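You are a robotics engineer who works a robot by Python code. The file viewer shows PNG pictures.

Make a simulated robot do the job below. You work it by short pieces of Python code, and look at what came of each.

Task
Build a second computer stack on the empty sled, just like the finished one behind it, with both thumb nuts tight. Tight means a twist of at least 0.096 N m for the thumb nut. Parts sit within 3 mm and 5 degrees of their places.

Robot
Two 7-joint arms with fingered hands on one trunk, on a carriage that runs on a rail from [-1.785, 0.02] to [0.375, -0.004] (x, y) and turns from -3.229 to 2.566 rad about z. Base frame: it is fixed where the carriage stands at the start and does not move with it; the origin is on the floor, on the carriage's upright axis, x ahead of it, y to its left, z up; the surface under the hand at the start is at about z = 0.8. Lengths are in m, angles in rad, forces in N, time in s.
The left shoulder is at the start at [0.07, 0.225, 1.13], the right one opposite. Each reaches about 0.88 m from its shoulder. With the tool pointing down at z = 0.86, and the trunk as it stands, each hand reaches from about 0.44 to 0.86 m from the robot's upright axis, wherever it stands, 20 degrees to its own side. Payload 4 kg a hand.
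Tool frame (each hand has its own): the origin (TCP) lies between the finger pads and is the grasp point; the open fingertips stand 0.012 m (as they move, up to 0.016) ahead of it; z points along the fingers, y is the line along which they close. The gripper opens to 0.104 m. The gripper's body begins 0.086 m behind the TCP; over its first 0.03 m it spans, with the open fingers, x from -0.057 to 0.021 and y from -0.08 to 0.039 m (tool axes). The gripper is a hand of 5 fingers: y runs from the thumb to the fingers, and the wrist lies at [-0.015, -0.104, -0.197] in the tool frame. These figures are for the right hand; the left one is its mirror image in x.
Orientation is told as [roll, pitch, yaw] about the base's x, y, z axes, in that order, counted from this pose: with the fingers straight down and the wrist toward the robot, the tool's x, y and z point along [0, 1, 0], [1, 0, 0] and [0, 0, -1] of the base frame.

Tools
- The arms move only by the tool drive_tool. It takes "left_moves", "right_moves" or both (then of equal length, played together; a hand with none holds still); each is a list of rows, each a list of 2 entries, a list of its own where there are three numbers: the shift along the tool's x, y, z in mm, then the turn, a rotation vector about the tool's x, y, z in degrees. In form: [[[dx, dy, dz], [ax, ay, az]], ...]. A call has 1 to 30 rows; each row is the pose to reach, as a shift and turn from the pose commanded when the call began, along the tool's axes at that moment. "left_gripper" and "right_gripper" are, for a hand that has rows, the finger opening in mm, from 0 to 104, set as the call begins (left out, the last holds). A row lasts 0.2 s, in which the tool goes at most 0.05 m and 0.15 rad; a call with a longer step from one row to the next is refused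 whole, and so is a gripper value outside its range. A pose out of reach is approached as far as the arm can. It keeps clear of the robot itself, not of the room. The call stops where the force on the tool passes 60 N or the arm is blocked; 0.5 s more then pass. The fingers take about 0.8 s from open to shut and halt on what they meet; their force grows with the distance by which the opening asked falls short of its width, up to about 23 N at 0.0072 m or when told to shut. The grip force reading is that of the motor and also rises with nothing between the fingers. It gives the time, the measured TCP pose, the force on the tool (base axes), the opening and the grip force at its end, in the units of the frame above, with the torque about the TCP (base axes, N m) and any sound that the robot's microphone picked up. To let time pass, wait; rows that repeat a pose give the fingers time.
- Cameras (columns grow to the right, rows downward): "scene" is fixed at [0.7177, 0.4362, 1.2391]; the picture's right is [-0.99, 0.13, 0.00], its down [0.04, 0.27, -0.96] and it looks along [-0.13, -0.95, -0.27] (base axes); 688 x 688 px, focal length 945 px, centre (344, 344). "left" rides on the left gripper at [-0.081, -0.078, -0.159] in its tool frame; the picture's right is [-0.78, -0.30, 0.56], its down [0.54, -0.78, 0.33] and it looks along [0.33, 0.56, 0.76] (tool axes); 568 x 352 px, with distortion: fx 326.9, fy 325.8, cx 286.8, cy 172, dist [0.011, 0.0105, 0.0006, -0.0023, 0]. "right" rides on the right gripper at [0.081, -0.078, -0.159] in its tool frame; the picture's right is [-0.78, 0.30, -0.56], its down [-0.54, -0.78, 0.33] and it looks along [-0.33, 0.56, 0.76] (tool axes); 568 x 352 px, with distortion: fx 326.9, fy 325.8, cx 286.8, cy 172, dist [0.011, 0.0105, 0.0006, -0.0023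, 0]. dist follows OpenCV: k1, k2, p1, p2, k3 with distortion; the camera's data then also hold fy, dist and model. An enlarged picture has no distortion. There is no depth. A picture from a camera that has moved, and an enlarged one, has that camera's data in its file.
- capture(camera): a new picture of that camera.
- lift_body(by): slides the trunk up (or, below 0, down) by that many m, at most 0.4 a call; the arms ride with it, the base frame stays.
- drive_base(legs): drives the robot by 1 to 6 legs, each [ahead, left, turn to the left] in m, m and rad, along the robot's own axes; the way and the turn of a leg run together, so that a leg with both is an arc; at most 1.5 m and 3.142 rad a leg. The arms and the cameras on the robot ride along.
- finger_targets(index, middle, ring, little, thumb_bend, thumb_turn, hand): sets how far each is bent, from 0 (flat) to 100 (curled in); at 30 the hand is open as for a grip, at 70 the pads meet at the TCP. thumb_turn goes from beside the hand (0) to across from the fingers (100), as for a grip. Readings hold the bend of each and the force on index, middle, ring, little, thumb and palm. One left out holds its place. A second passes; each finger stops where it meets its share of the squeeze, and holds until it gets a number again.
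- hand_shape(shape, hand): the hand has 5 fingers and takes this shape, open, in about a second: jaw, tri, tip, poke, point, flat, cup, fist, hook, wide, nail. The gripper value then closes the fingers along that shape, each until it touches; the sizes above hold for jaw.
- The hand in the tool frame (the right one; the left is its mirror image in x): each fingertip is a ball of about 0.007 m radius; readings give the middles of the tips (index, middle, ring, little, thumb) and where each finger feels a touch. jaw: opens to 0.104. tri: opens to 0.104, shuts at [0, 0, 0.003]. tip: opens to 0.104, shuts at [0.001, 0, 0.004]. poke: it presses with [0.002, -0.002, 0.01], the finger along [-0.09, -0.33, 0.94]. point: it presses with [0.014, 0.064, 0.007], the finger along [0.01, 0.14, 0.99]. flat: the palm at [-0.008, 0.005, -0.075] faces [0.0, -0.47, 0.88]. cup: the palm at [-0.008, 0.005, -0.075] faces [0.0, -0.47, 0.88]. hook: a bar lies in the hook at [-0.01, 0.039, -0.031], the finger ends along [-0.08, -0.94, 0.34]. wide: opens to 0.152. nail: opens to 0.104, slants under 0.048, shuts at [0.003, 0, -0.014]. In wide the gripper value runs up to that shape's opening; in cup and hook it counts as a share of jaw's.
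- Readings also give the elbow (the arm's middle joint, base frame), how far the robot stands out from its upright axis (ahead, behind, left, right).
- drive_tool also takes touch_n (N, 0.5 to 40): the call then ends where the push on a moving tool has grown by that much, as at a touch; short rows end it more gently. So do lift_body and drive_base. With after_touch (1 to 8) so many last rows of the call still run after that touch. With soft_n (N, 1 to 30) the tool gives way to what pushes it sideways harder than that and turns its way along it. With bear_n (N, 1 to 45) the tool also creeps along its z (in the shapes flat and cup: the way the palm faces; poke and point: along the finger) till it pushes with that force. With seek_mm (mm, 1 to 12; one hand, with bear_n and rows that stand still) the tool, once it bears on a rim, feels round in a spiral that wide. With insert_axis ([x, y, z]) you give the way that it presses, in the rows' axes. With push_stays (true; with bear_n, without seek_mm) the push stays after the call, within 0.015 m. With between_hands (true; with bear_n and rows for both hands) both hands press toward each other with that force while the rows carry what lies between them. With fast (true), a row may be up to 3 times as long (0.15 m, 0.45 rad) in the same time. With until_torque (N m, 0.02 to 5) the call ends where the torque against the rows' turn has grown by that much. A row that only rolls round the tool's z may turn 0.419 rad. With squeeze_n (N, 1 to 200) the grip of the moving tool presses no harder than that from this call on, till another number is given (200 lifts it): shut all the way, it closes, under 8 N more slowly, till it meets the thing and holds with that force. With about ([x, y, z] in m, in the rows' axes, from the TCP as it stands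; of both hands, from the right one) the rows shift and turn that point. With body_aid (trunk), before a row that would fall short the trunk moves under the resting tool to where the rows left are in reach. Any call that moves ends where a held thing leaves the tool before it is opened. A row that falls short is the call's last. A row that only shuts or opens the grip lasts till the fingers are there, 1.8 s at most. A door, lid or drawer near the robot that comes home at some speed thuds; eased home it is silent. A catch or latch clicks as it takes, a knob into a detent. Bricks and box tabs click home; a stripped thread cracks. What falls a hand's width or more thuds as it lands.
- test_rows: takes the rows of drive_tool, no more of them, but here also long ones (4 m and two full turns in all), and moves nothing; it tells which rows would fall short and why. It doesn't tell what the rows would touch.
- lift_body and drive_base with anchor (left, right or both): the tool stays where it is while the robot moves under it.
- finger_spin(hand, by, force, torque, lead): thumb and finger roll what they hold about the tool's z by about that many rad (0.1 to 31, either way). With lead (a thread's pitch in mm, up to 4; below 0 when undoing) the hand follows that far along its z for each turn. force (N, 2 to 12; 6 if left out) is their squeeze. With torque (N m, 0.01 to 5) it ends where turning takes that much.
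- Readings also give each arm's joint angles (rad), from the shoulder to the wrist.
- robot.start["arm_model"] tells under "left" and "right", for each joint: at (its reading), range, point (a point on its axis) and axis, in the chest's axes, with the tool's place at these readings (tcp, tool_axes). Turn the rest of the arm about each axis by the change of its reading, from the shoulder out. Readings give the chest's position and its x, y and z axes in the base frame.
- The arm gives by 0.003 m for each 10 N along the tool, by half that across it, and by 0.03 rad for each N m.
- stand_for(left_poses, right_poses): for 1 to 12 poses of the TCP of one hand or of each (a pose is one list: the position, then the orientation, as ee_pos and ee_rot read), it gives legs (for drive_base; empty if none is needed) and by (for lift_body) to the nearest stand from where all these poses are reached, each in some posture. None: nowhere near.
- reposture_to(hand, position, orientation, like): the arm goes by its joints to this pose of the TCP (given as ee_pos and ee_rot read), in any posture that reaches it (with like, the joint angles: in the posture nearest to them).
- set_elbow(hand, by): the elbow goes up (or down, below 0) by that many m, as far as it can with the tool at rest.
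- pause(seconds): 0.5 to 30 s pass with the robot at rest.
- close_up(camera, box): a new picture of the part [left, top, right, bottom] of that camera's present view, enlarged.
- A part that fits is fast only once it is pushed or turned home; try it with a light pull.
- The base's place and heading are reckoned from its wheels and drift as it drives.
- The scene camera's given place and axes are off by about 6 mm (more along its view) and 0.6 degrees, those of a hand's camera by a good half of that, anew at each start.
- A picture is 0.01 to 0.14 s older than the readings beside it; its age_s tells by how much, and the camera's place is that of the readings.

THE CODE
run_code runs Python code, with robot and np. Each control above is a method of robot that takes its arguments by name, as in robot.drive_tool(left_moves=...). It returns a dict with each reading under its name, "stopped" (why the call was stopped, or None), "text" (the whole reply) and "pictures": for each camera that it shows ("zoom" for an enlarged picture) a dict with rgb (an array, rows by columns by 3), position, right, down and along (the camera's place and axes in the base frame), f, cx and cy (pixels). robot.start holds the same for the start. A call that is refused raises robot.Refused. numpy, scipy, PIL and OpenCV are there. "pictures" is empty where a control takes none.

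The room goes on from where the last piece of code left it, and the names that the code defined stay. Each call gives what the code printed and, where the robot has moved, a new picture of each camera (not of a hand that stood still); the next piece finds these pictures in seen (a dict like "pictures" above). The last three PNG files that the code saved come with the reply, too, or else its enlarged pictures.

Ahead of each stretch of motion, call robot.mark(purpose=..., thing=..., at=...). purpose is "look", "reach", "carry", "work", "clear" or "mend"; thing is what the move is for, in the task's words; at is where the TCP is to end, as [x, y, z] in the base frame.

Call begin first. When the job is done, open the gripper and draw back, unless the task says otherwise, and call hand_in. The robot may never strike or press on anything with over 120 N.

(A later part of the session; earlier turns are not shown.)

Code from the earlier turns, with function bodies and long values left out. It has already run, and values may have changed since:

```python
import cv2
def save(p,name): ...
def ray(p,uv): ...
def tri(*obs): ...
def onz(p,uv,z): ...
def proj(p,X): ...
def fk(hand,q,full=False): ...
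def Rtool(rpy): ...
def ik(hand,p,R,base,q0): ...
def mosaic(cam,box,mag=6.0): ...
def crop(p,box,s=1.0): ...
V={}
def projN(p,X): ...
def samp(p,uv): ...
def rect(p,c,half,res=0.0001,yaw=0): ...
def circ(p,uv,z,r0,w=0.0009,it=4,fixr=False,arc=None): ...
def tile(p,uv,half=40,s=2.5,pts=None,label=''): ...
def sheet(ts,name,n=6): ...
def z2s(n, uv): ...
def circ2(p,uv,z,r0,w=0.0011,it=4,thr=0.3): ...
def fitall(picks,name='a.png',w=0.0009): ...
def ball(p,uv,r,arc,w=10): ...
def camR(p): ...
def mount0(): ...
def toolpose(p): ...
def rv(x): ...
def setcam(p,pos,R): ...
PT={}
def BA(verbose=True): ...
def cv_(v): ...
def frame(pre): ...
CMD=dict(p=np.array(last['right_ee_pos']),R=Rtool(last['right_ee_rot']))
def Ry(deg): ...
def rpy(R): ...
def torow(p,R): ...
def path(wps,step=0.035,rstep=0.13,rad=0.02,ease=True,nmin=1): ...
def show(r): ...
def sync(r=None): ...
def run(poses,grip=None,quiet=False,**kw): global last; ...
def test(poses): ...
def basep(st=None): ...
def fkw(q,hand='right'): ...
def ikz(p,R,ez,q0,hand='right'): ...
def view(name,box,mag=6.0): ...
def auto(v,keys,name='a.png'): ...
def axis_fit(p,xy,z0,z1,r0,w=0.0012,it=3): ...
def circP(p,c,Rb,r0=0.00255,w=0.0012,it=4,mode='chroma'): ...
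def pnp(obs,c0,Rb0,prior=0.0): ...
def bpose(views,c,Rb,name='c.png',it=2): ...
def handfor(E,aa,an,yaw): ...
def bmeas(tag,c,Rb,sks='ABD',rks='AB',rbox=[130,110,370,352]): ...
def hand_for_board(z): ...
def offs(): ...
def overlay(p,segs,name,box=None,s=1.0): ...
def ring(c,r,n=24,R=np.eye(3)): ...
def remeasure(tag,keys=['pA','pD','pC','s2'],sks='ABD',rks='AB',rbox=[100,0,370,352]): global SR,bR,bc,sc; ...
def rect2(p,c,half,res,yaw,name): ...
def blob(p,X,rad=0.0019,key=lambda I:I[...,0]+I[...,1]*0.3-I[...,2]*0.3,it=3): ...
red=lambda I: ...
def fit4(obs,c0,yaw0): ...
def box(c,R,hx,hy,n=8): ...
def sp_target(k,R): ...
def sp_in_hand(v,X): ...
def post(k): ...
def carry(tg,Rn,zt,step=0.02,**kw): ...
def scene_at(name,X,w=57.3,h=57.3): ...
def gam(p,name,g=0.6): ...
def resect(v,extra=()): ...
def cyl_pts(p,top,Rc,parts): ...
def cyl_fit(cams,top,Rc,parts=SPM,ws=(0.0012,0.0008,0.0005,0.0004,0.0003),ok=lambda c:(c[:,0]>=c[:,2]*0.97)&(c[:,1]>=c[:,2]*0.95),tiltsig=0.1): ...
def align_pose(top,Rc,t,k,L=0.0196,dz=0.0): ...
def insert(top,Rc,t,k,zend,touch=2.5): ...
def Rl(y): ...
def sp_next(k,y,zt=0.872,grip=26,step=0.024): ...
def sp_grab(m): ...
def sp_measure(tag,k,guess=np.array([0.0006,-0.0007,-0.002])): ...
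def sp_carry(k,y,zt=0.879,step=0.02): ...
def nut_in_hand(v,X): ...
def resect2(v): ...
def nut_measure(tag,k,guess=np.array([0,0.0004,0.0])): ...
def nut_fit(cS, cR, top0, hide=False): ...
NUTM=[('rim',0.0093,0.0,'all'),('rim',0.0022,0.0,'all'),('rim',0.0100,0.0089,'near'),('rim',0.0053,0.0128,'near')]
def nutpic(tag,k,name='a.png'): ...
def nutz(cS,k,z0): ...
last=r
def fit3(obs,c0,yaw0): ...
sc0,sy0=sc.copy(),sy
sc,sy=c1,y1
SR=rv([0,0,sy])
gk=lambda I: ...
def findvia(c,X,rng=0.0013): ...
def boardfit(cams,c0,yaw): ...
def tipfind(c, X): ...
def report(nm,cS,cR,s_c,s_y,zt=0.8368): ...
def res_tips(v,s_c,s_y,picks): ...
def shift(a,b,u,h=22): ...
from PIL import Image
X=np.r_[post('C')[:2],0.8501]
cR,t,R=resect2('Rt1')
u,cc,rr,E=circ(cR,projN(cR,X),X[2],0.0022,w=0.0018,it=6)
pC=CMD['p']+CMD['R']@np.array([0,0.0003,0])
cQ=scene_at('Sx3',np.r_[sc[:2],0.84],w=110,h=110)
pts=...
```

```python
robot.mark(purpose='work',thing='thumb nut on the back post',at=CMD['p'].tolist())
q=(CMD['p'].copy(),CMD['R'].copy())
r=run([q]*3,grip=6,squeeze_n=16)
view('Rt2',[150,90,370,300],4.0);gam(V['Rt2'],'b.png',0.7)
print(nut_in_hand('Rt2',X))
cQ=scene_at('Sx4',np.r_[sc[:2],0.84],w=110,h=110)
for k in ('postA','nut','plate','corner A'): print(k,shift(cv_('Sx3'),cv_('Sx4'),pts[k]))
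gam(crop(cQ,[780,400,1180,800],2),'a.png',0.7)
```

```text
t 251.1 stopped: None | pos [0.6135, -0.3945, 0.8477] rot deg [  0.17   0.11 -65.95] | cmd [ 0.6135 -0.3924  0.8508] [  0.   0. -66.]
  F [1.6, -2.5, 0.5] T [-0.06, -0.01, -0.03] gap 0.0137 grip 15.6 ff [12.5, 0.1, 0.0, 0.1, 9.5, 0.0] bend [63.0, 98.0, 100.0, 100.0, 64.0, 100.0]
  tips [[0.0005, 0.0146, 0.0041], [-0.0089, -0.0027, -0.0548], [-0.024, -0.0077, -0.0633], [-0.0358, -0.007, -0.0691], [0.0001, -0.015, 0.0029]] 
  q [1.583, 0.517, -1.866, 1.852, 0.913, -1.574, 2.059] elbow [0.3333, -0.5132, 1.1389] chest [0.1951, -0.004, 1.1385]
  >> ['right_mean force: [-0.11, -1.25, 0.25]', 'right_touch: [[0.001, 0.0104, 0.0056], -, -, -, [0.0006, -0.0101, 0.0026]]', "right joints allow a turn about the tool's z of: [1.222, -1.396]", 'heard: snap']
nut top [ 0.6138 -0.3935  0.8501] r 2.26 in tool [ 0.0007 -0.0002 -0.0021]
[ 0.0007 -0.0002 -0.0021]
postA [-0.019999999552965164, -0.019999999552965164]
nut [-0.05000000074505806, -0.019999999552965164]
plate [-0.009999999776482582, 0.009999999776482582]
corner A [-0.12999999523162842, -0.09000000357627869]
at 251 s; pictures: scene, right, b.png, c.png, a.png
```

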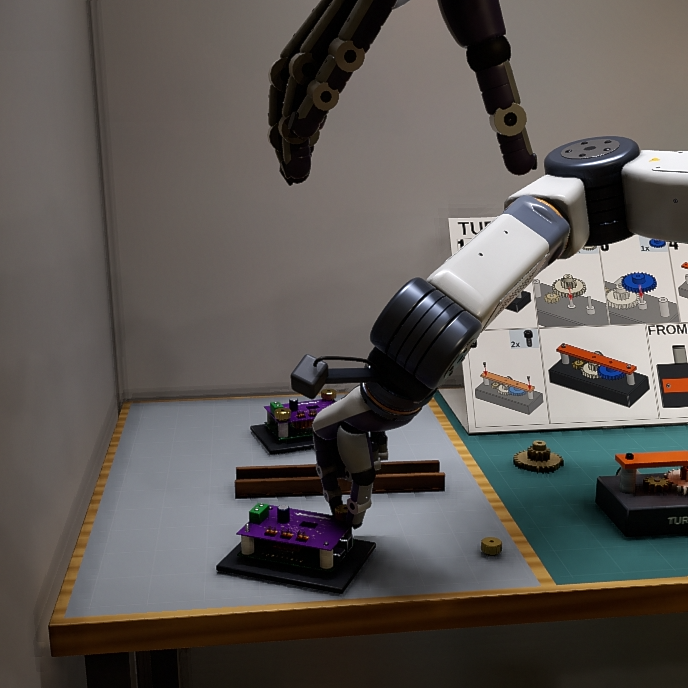

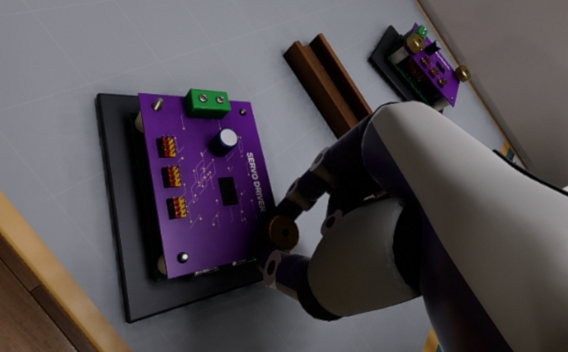

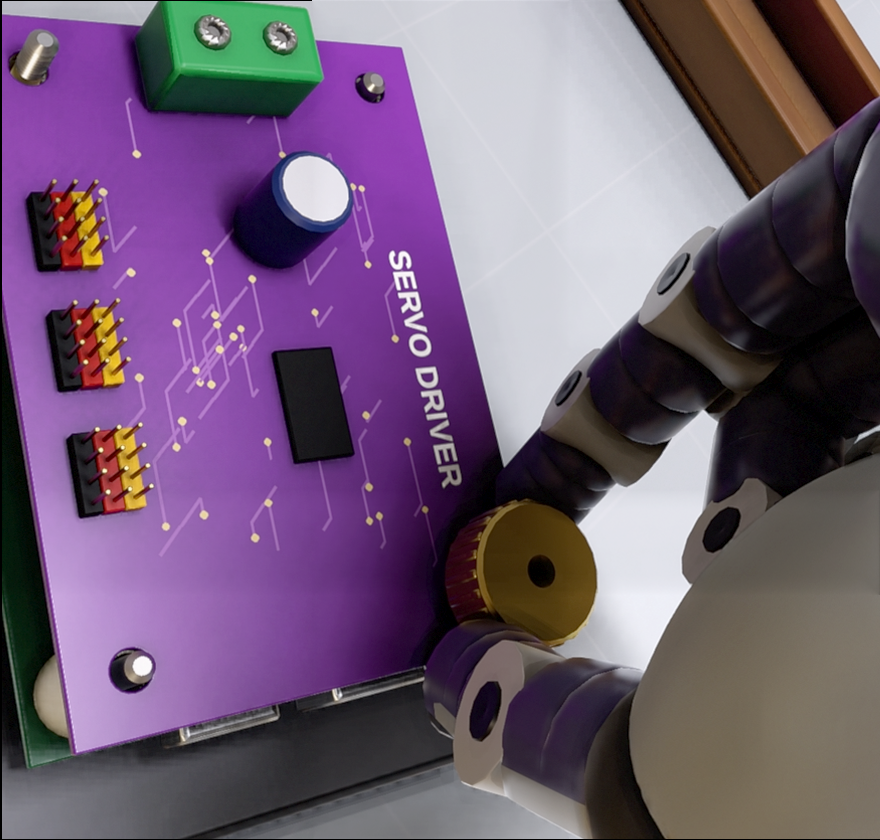

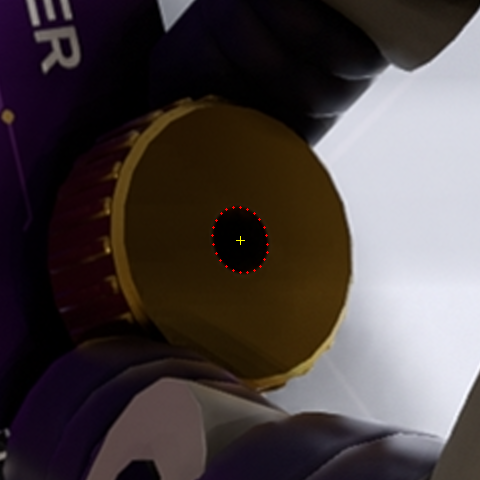

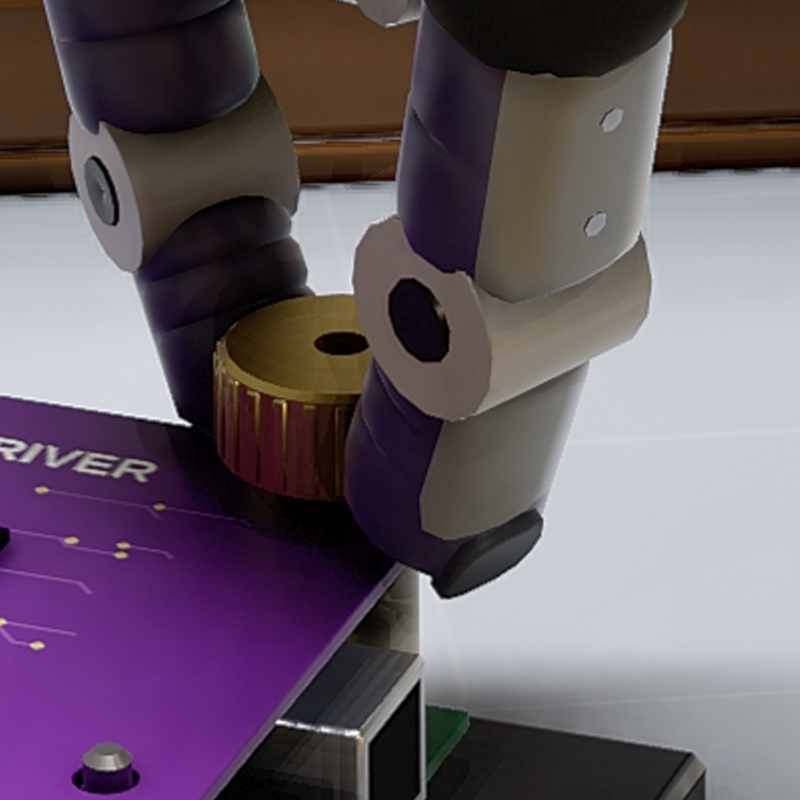

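```python
p0=CMD['p']+CMD['R']@np.array([0,0.0004,0])
ps=[(p0,Ry(-66))]*2+[(p0,Ry(-66-2*i)) for i in range(1,11)]
r=run(ps,bear_n=5,until_torque=0.15)
print(r['text'][-700:])
view('Rt3',[150,90,370,300],4.0);gam(V['Rt3'],'b.png',0.7)
cQ=scene_at('Sx5',np.r_[sc[:2],0.84],w=110,h=110)
for k in ('postA','nut','plate','corner A'): print(k,shift(cv_('Sx4'),cv_('Sx5'),pts[k]))
gam(crop(cQ,[780,400,1180,800],2),'a.png',0.7)
```

```text
t 254.4 stopped: None | pos [0.6143, -0.3927, 0.8473] rot deg [  0.23  -0.11 -85.54] | cmd [ 0.6136 -0.3928  0.8508] [  0.   0. -86.]
  F [1.5, -1.1, 5.7] T [-0.01, 0.01, 0.16] gap 0.0119 grip 15.6 ff [19.0, 0.0, 0.0, 0.0, 16.2, 0.0] bend [64.0, 100.0, 100.0, 100.0, 64.0, 100.0]
  tips [[0.001, 0.0129, 0.0045], [-0.0098, -0.0019, -0.0588], [-0.0251, -0.0047, -0.0645], [-0.0361, -0.0059, -0.0706], [-0.0037, -0.0153, 0.0036]] 
  q [1.531, 0.424, -1.801, 1.724, 1.009, -1.765, 2.295] elbow [0.3575, -0.4942, 1.1212] chest [0.195, -0.0036, 1.1385]
  >> ['right_touch: [[-0.0001, 0.0093, 0.0043], -, -, -, [-0.0016, -0.0101, 0.0027]]', "right joints allow a turn about the tool's z of: [0.873, -1.745]"]
, 0.0, 0.0, 16.2, 0.0]
right_fingertips: [[0.001, 0.0129, 0.0045], [-0.0098, -0.0019, -0.0588], [-0.0251, -0.0047, -0.0645], [-0.0361, -0.0059, -0.0706], [-0.0037, -0.0153, 0.0036]]
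right_touch: [[-0.0001, 0.0093, 0.0043], -, -, -, [-0.0016, -0.0101, 0.0027]]
right_joint angles: [1.531, 0.424, -1.801, 1.724, 1.009, -1.765, 2.295]
right_elbow: [0.3575, -0.4942, 1.1212]
right joints allow a turn about the tool's z of: [0.873, -1.745]
trunk travel left (down, up): [-0.635, 0.305]
robot x, y, heading: [0.1967, -0.0049, -0.521]
stands out: [0.598, 1.981, 0.507, 1.188]
chest position: [0.195, -0.0036, 1.1385]
chest axes: [[0.8665, -0.4992, 0.0002], [0.4992, 0.8665, 0.0001], [-0.0002, 0.0001, 1.0]]
postA [0.009999999776482582, -0.0]
nut None
plate [0.019999999552965164, 0.019999999552965164]
corner A [0.03999999910593033, -0.03999999910593033]
at 254 s; pictures: scene, right, b.png, a.png
```

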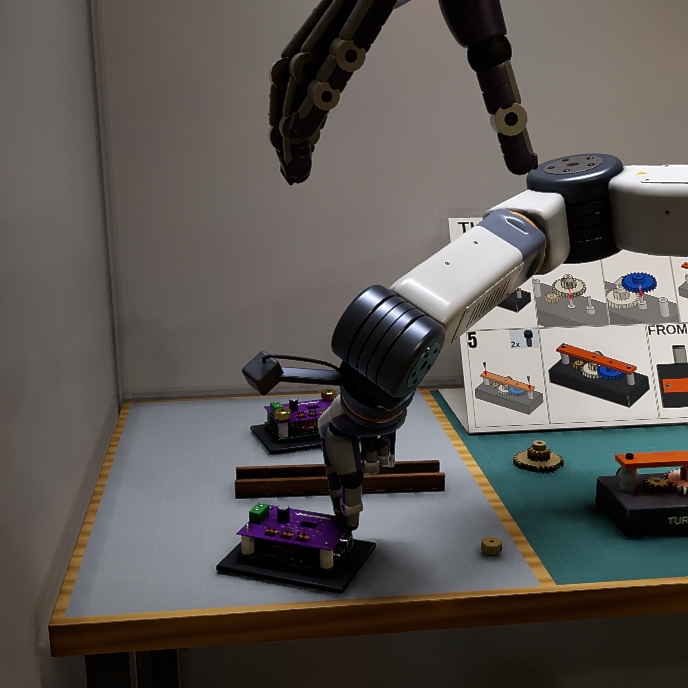

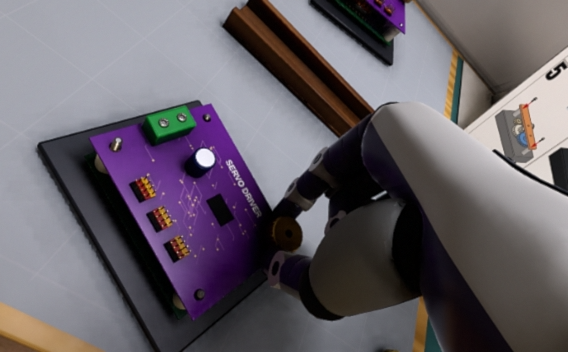

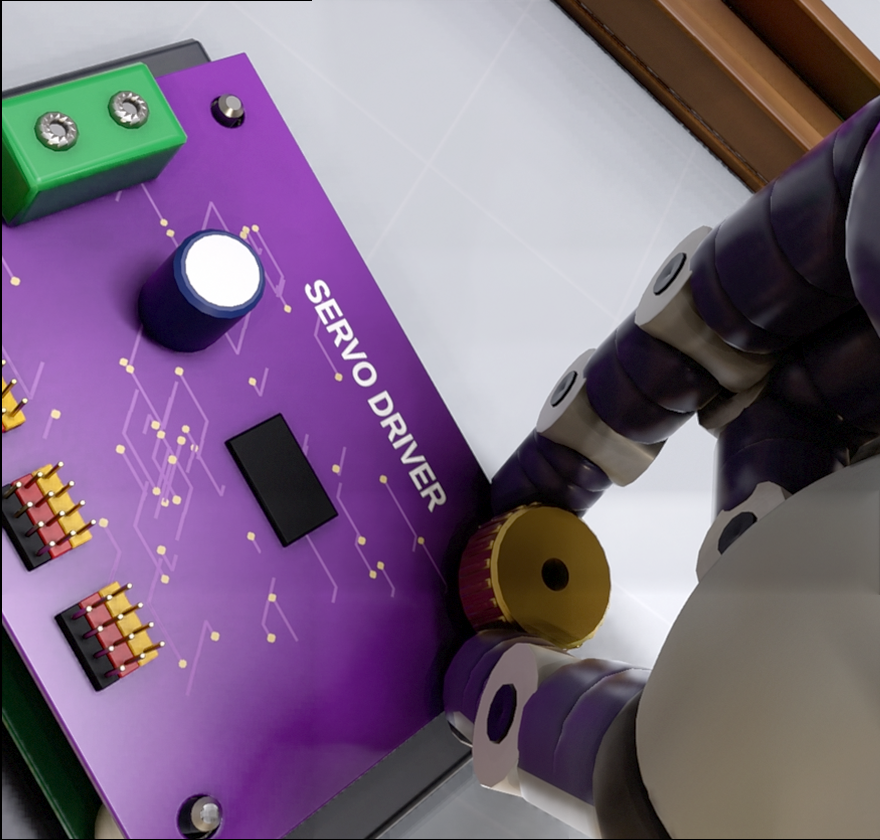

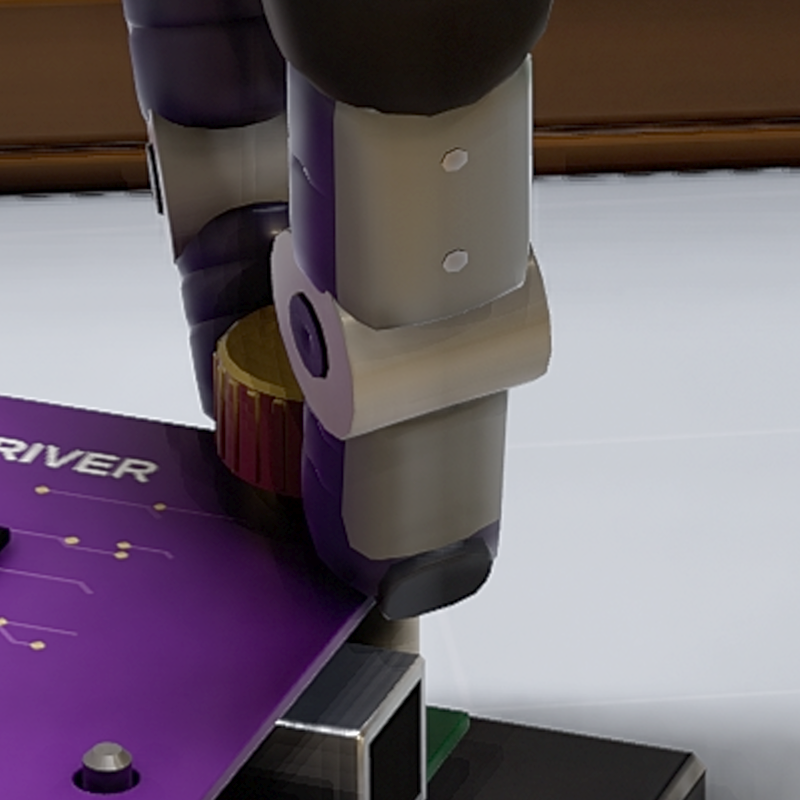

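```python
for k in ['R38','R39','R40','R41','R47','R48','R49','R50']:
    st=V[k]['st'];print(k,st['time_s'],st['right_ee_pos'],st['right_finger_gap'],st['right_fingertips'][0],st['right_fingertips'][4],st['right_finger forces'],[l for l in st['text'].split('\n') if not l.startswith(('left_','right_ee','right_contact_force:','right_torque:','right_finger_gap','right_grip_force','right_shape','right_bend','right_finger forces','right_fingertips','right_joint','right_elbow','time_s','trunk travel','robot x','stands out','chest','right joints'))])
_sc,_SR=sc.copy(),SR.copy()
sc,SR=sc0.copy(),rv([0,0,sy0])
print(sy0,sy)
for k in ['S41','S42','S43','S44','S45','S46']:
    try: print(k,end=' ');nutz(cv_(k),'C',0.854)
    except Exception as e: print('err',e)
sc,SR=_sc,_SR
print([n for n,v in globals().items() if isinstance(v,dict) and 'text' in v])
```

```text
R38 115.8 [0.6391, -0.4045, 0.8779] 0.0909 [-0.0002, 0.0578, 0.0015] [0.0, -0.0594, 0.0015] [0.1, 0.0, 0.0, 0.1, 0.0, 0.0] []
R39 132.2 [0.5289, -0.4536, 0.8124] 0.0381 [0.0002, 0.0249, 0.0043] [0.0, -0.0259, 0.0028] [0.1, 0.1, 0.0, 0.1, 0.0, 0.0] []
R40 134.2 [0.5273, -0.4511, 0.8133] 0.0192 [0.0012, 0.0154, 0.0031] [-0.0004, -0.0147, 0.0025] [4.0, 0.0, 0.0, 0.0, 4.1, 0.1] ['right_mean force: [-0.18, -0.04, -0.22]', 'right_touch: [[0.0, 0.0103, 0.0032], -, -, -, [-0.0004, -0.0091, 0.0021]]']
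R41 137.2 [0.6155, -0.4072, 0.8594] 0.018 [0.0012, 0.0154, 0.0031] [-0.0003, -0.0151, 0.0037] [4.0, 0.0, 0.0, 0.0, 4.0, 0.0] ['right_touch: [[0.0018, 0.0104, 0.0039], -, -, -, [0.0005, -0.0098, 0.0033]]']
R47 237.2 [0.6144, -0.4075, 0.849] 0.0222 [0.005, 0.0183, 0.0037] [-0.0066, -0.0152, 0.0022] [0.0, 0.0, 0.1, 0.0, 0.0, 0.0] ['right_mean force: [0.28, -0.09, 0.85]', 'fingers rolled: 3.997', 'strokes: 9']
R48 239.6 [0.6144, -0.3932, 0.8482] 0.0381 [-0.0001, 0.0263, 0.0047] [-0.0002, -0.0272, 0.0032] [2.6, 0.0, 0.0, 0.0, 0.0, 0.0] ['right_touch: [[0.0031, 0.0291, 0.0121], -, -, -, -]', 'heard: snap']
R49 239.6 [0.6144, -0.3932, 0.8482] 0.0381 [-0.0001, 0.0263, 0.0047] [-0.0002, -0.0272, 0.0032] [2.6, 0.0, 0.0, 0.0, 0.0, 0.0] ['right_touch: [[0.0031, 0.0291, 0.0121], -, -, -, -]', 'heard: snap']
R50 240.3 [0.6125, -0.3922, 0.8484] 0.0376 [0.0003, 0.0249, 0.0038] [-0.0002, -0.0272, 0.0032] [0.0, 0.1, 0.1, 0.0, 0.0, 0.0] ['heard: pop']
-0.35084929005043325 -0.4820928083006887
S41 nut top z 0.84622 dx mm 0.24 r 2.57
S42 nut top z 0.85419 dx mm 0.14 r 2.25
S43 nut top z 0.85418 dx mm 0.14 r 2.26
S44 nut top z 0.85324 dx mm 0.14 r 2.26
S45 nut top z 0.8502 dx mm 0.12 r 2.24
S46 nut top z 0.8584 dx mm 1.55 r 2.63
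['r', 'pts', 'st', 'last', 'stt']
at 254 s; pictures: none, as the robot has not moved
```

```python
view('Rt4',[30,80,330,320],4.0)
cR,t,R=resect2('Rt4')
cS=scene_at('St4',post('A')+[-0.008,0,0.0])
def W(xb,yb,z): return np.r_[(np.r_[sc[:2],0]+SR@np.array([xb,yb,0])*0.001)[:2],z]
def seg(a,b,n=25): return np.linspace(a,b,n)
def rect(x0,x1,y0,y1,z): 
    c=[W(x0,y0,z),W(x1,y0,z),W(x1,y1,z),W(x0,y1,z)];return np.concatenate([seg(c[i],c[(i+1)%4]) for i in range(4)])
P=np.concatenate([rect(34,46,-12,10,0.850),rect(34,46,-12,10,0.837),rect(10,20,22,28,0.8465),rect(-48,48,-34,34,0.837),post('A')+ring([0,0,0],0.002,16)])
def draw(c,P,name,g=0.7,box=None,s=1):
    if box: c=crop(c,box,s)
    im=np.clip(255*(c['rgb']/255.)**g,0,255).astype(np.uint8).copy()
    for u in projN(c,P): cv2.circle(im,(int(round(u[0])),int(round(u[1]))),1,(0,255,255),-1)
    Image.fromarray(im).save(name)
draw(cR,P,'a.png',box=[60,100,660,700],s=1.6);draw(cS,P,'b.png',box=[100,100,600,550],s=2)
```

```text
resect 17 [ 0.7578 -1.3036 -0.6128  0.0498  0.6108  5.9248] rms 0.6154891073052031
at 254 s; pictures: a.png, b.png
```

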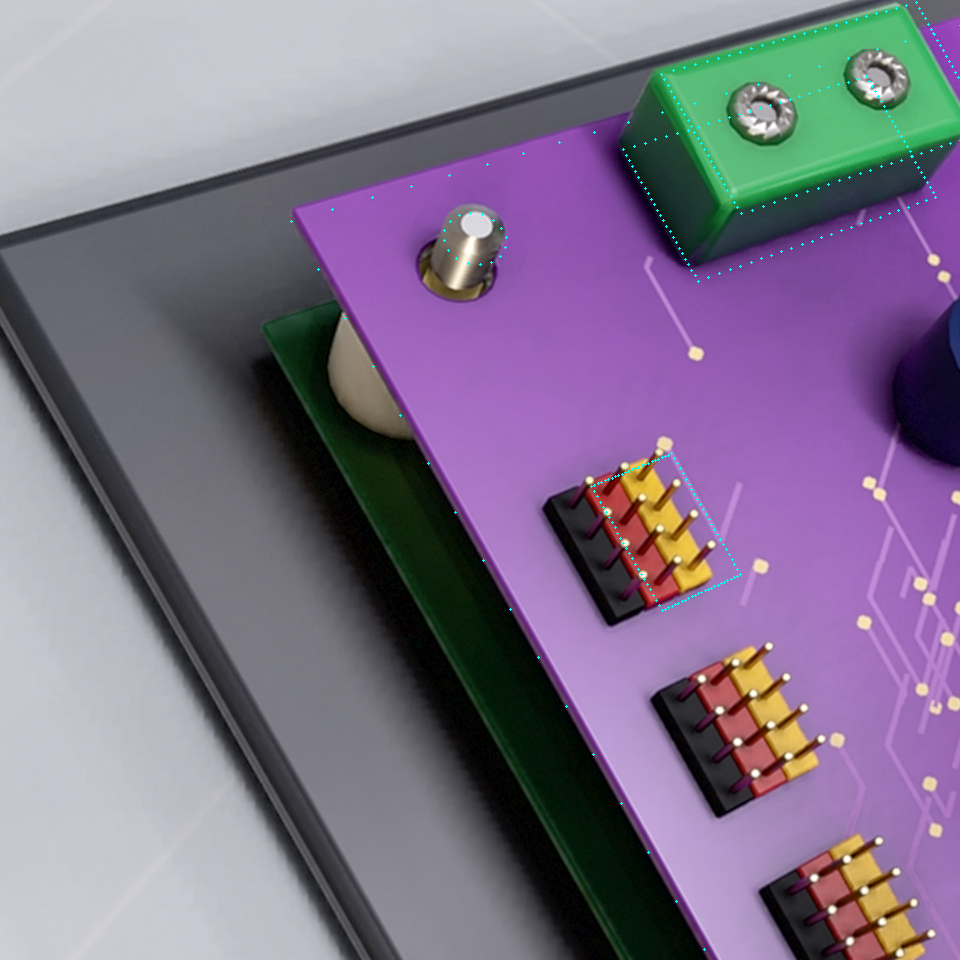

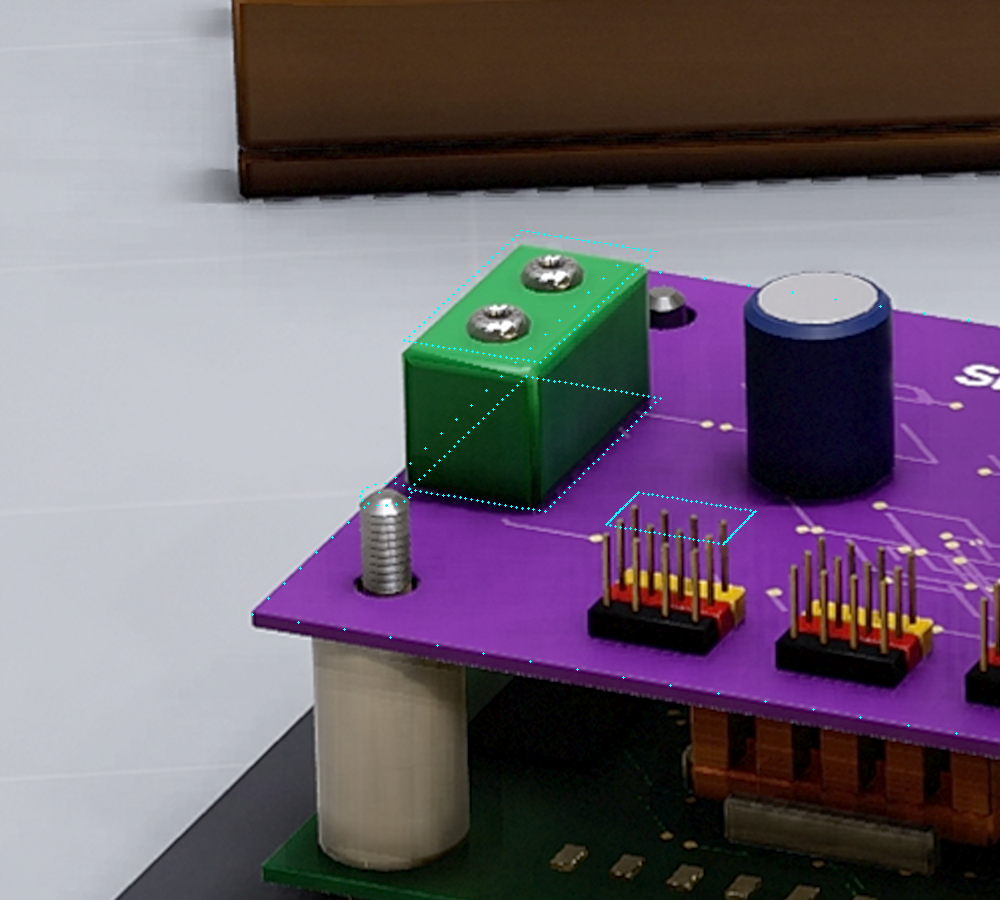

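```python
CMD['p']=np.array([0.6136,-0.3928,0.8488])
n2=np.array(PT['n2']);print(n2)
tg=np.r_[n2[:2],0.8145];Rn=Ry(-44)
robot.mark(purpose='clear',thing='thumb nut on the back post',at=[0.6136,-0.3928,0.87])
p0=CMD['p'].copy()
r=run([(p0,Ry(-82)),(p0+[0,0,0.001],Ry(-80)),(p0+[0,0,0.004],Ry(-80)),(p0+[0,0,0.012],Ry(-79)),(p0+[-0.003,0,0.022],Ry(-76))],grip=38)
robot.mark(purpose='reach',thing='second thumb nut',at=tg.tolist())
ps=path([(np.r_[tg[:2],0.872],Rn),(tg+[0,0,0.004],Rn)],step=0.03,rad=0.035)
print(test(ps))
r=run(ps)
view('Rn0',[200,150,360,300],4.0);gam(V['Rn0'],'b.png',0.7)
nh=nut_in_hand('Rn0',np.r_[n2[:2],0.813])
cQ=scene_at('Sx6',np.r_[sc[:2],0.84],w=110,h=110)
for k in pts: print(k,shift(cv_('Sx3'),cv_('Sx6'),pts[k]))
gam(cQ,'a.png',0.8);nutz(cQ,'C',0.8501)
```

```text
[ 0.4724 -0.3762  0.813 ]
t 256.8 stopped: None | pos [0.6094, -0.3912, 0.8656] rot deg [  0.     0.11 -75.92] | cmd [ 0.6106 -0.3928  0.8708] [  0.   0. -76.]
  F [-0.3, 0.6, 0.3] T [0.01, -0.02, 0.01] gap 0.0401 grip 0.0 ff [0.0, 0.0, 0.0, 0.1, 0.1, 0.0] bend [55.0, 93.0, 96.0, 97.0, 55.0, 100.0]
  tips [[0.0003, 0.0263, 0.0041], [-0.0077, -0.004, -0.047], [-0.0254, -0.0069, -0.0563], [-0.0357, -0.0085, -0.0614], [-0.0007, -0.0264, 0.0026]] 
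  q [1.571, 0.487, -1.796, 1.82, 0.979, -1.716, 2.162] elbow [0.3386, -0.5082, 1.134] chest [0.1952, -0.0036, 1.1385]
  >> ["right joints allow a turn about the tool's z of: [1.047, -4.712]", 'heard: pop']
every row is in reach
right fingertips at the last pose, as now bent (base frame): [[0.491, -0.394, 0.81], [0.464, -0.379, 0.861], [0.45, -0.389, 0.871], [0.441, -0.397, 0.876], [0.452, -0.357, 0.811]]
None
t 259.0 stopped: None | pos [0.4724, -0.3752, 0.8132] rot deg [  0.06   0.11 -44.06] | cmd [ 0.4724 -0.3762  0.8185] [  0.   0. -44.]
  F [-0.4, -0.3, 0.5] T [-0.01, 0.02, -0.06] gap 0.0399 grip 0.1 ff [0.1, 0.0, 0.1, 0.1, 0.0, 0.0] bend [55.0, 93.0, 95.0, 96.0, 55.0, 100.0]
  tips [[0.0003, 0.0263, 0.0041], [-0.0077, -0.004, -0.047], [-0.0254, -0.0069, -0.0567], [-0.0357, -0.0085, -0.0614], [-0.0007, -0.0264, 0.0026]] 
  q [1.506, 0.885, -2.014, 2.37, 0.546, -1.463, 1.937] elbow [0.2149, -0.5655, 1.1134] chest [0.1951, -0.0037, 1.139]
  >> ["right joints allow a turn about the tool's z of: [1.222, -1.222]"]
nut top [ 0.4721 -0.3763  0.813 ] r 2.26 in tool [-0.0012  0.0009  0.0005]
terminal [0.03999999910593033, 0.2199999988079071]
cap [0.029999999329447746, 0.28999999165534973]
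pins [-0.2800000011920929, 0.3799999952316284]
corner A [-0.12999999523162842, 0.18000000715255737]
corner D [-0.05000000074505806, 0.5099999904632568]
text [0.10000000149011612, 0.4000000059604645]
postA [0.05999999865889549, 0.03999999910593033]
nut [0.009999999776482582, -0.009999999776482582]
green corner [0.30000001192092896, -0.009999999776482582]
green cornerA [0.20000000298023224, 0.23999999463558197]
plate [-0.11999999731779099, -0.029999999329447746]
spacerD [0.029999999329447746, 0.3799999952316284]
sink [0.10999999940395355, 0.30000001192092896]
finished [0.019999999552965164, -0.009999999776482582]
nut top z 0.85008 dx mm 0.12 r 2.25
at 259 s; pictures: scene, right, b.png, c.png, a.png
```

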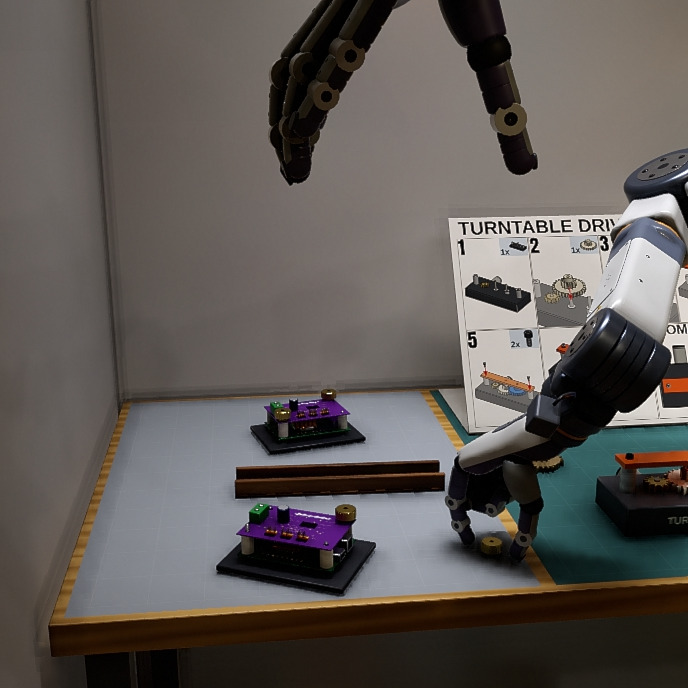

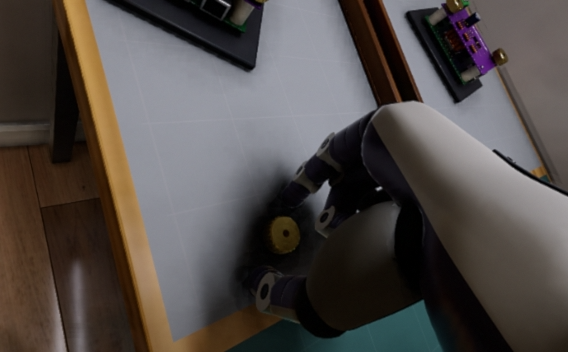

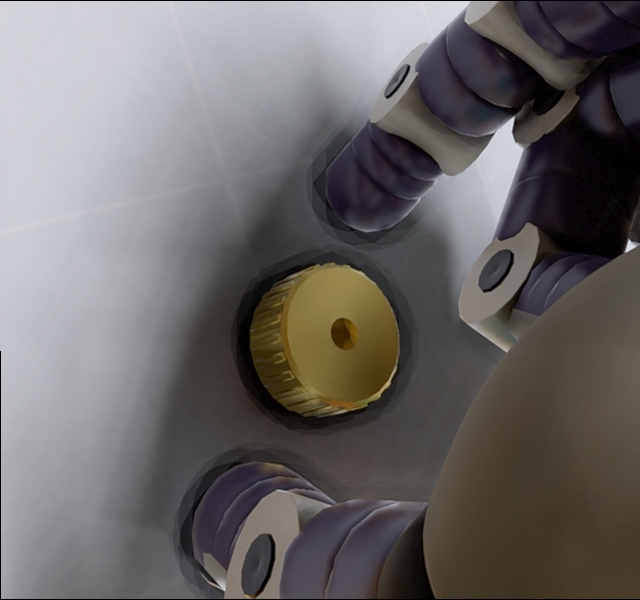

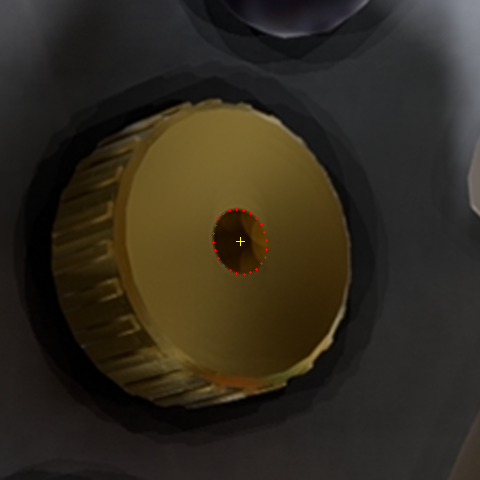

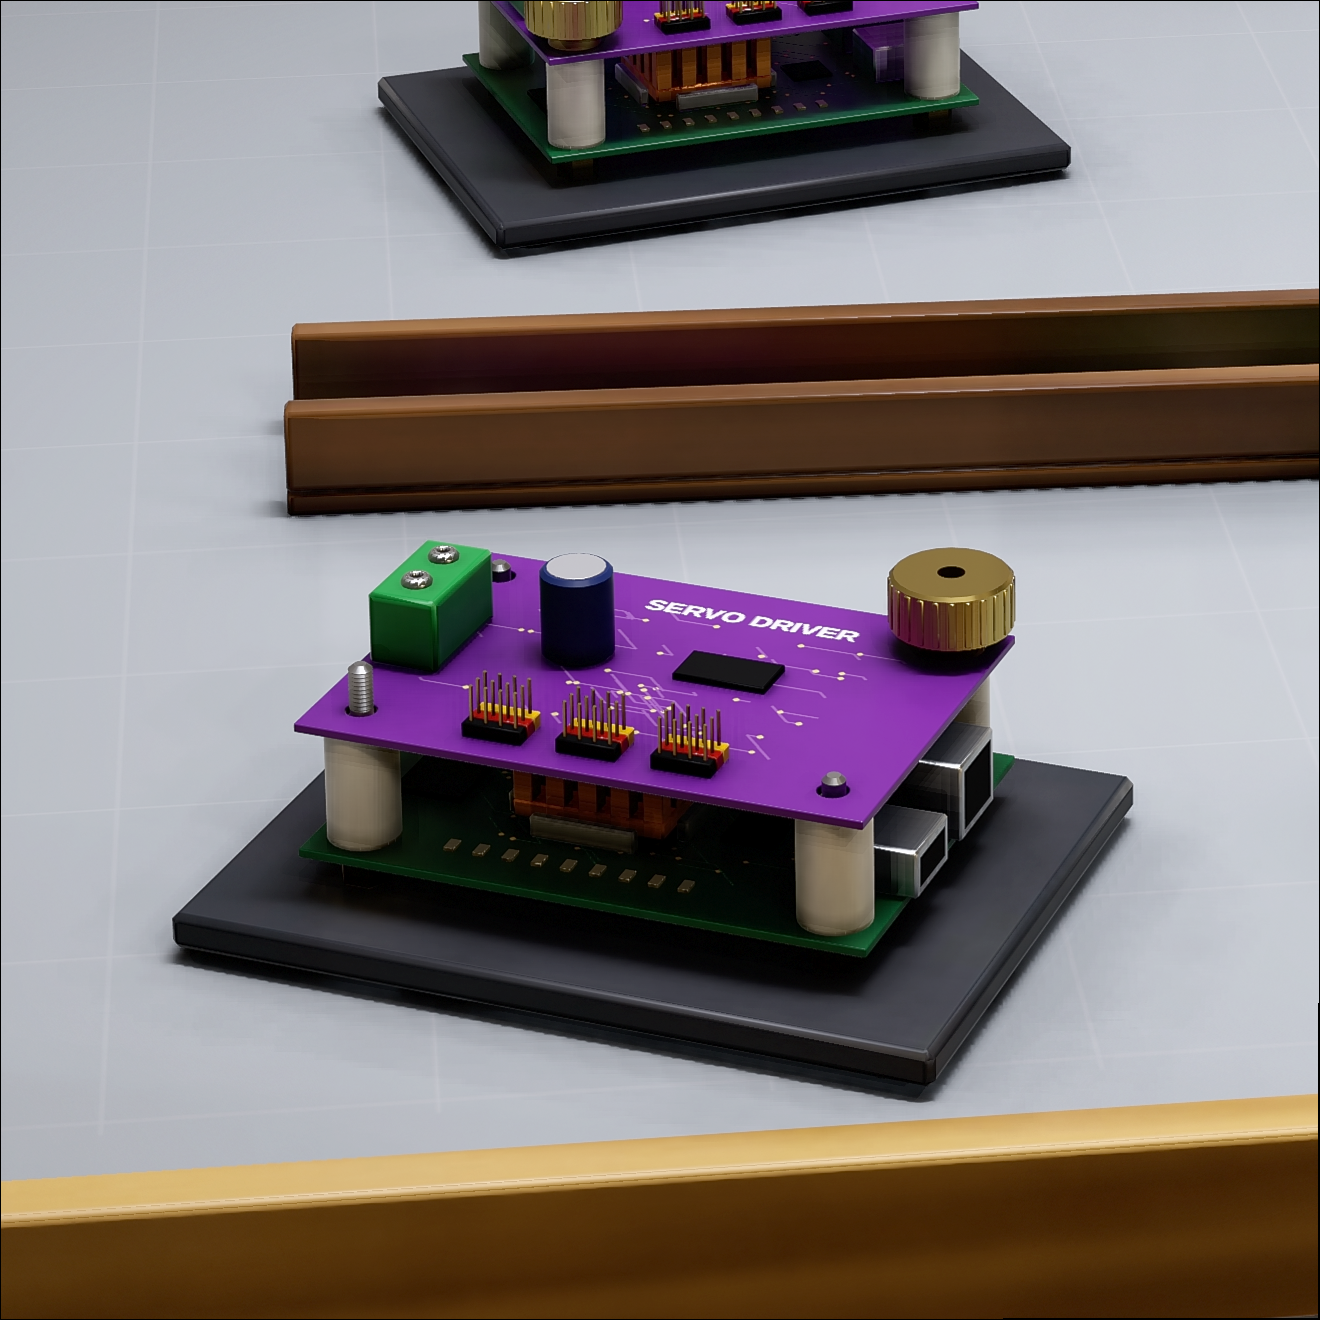

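```python
CMD['p']=np.array([0.4724,-0.3758,0.8140])
p=CMD['p']+CMD['R']@np.array([-0.0013,0.0006,0])
robot.mark(purpose='reach',thing='second thumb nut',at=p.tolist())
q=(p,CMD['R'].copy())
r=run([q]*4,grip=12,squeeze_n=5)
view('Rn1',[200,150,360,300],4.0)
nh=nut_in_hand('Rn1',np.r_[n2[:2],0.813]);gam(V['Rn1'],'b.png',0.7)
```

```text
t 260.3 stopped: None | pos [0.4717, -0.3771, 0.8142] rot deg [  0.06   0.11 -44.06] | cmd [ 0.4719 -0.3772  0.814 ] [  0.   0. -44.]
  F [0.1, -0.1, 0.1] T [0.01, -0.01, -0.03] gap 0.0225 grip 4.9 ff [2.8, 0.1, 0.0, 0.0, 2.8, 0.0] bend [64.0, 97.0, 99.0, 100.0, 62.0, 100.0]
  tips [[0.0014, 0.0153, 0.0033], [-0.0089, -0.0039, -0.0549], [-0.0237, -0.0073, -0.0618], [-0.0361, -0.0067, -0.0668], [0.0004, -0.0167, 0.0022]] 
  q [1.506, 0.89, -2.016, 2.37, 0.545, -1.457, 1.934] elbow [0.2143, -0.5694, 1.1157] chest [0.1953, -0.0036, 1.139]
  >> ['right_mean force: [-0.11, 0.04, -0.01]', 'right_touch: [[0.0009, 0.0105, 0.0028], -, -, -, [0.0002, -0.0105, 0.002]]', "right joints allow a turn about the tool's z of: [1.222, -1.222]"]
nut top [ 0.4721 -0.3768  0.813 ] r 1.67 in tool [0.0002 0.0002 0.0013]
at 260 s; pictures: scene, right, c.png, b.png
```

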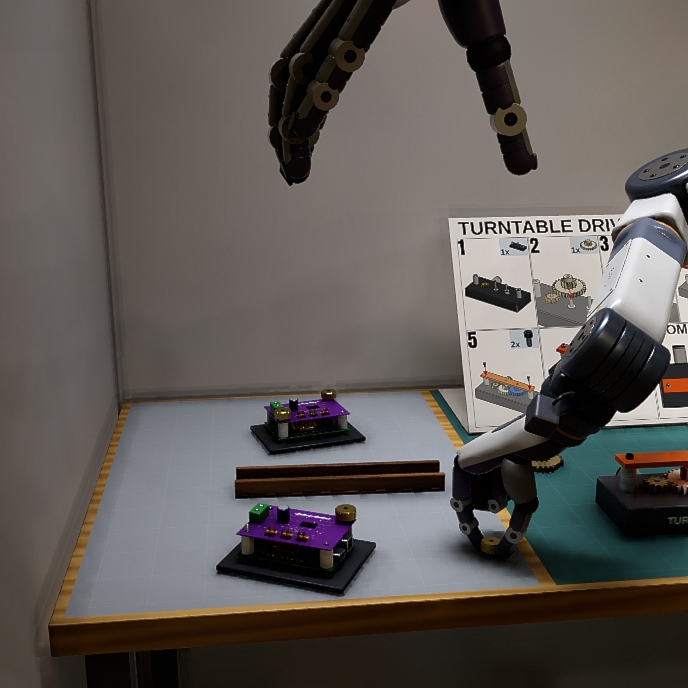

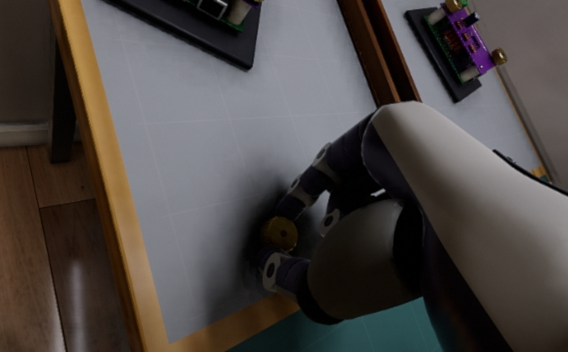

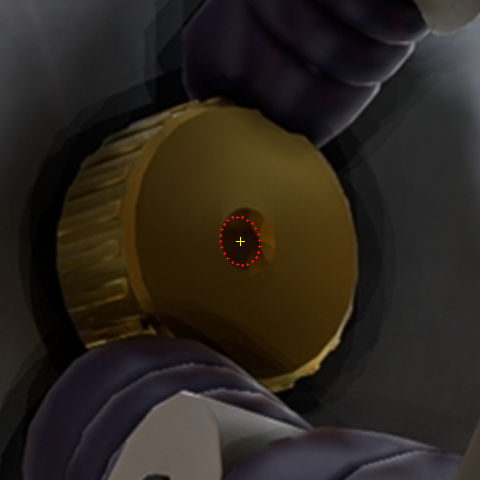

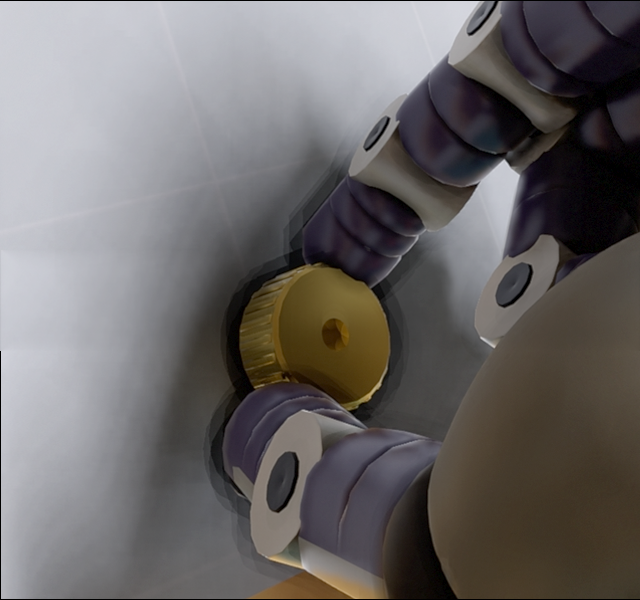

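```python
cS=scene_at('Sn1',np.r_[n2[:2],0.81])
gam(crop(cS,[194,204,494,484],2.5),'a.png',0.7)
cR=cv_('Rn1');t,R=toolpose(V['Rn1'])
top,Rc=cyl_fit([cS,cR],np.r_[n2[:2],0.813],np.eye(3),parts=NUTM,ws=(0.0016,0.0012,0.0008,0.0005,0.0004,0.0003),ok=lambda c:(c[:,0]>=c[:,2]*1.3)&(c[:,1]>=c[:,2]*1.05))
print(top,R.T@(top-t),np.degrees(Rc[:2,2]),np.degrees(R.T@Rc[:,2]))
a=cv_('R40');b=cv_('Rn1')
def tl(v):
    c=cv_(v);t,R=toolpose(V[v]);return tile(c,projN(c,t+R@[0,0,0.003]),half=80,s=3)
sheet([tl('R40'),tl('Rn0'),tl('Rn1')],'b.png',3)
```

```text
[ 0.472  -0.3774  0.813 ] [-0.0003  0.0006  0.0013] [-1.3258 -0.6082] [ -1.3469  -0.6318 -57.2765]
at 260 s; pictures: a.png, c.png, b.png
```

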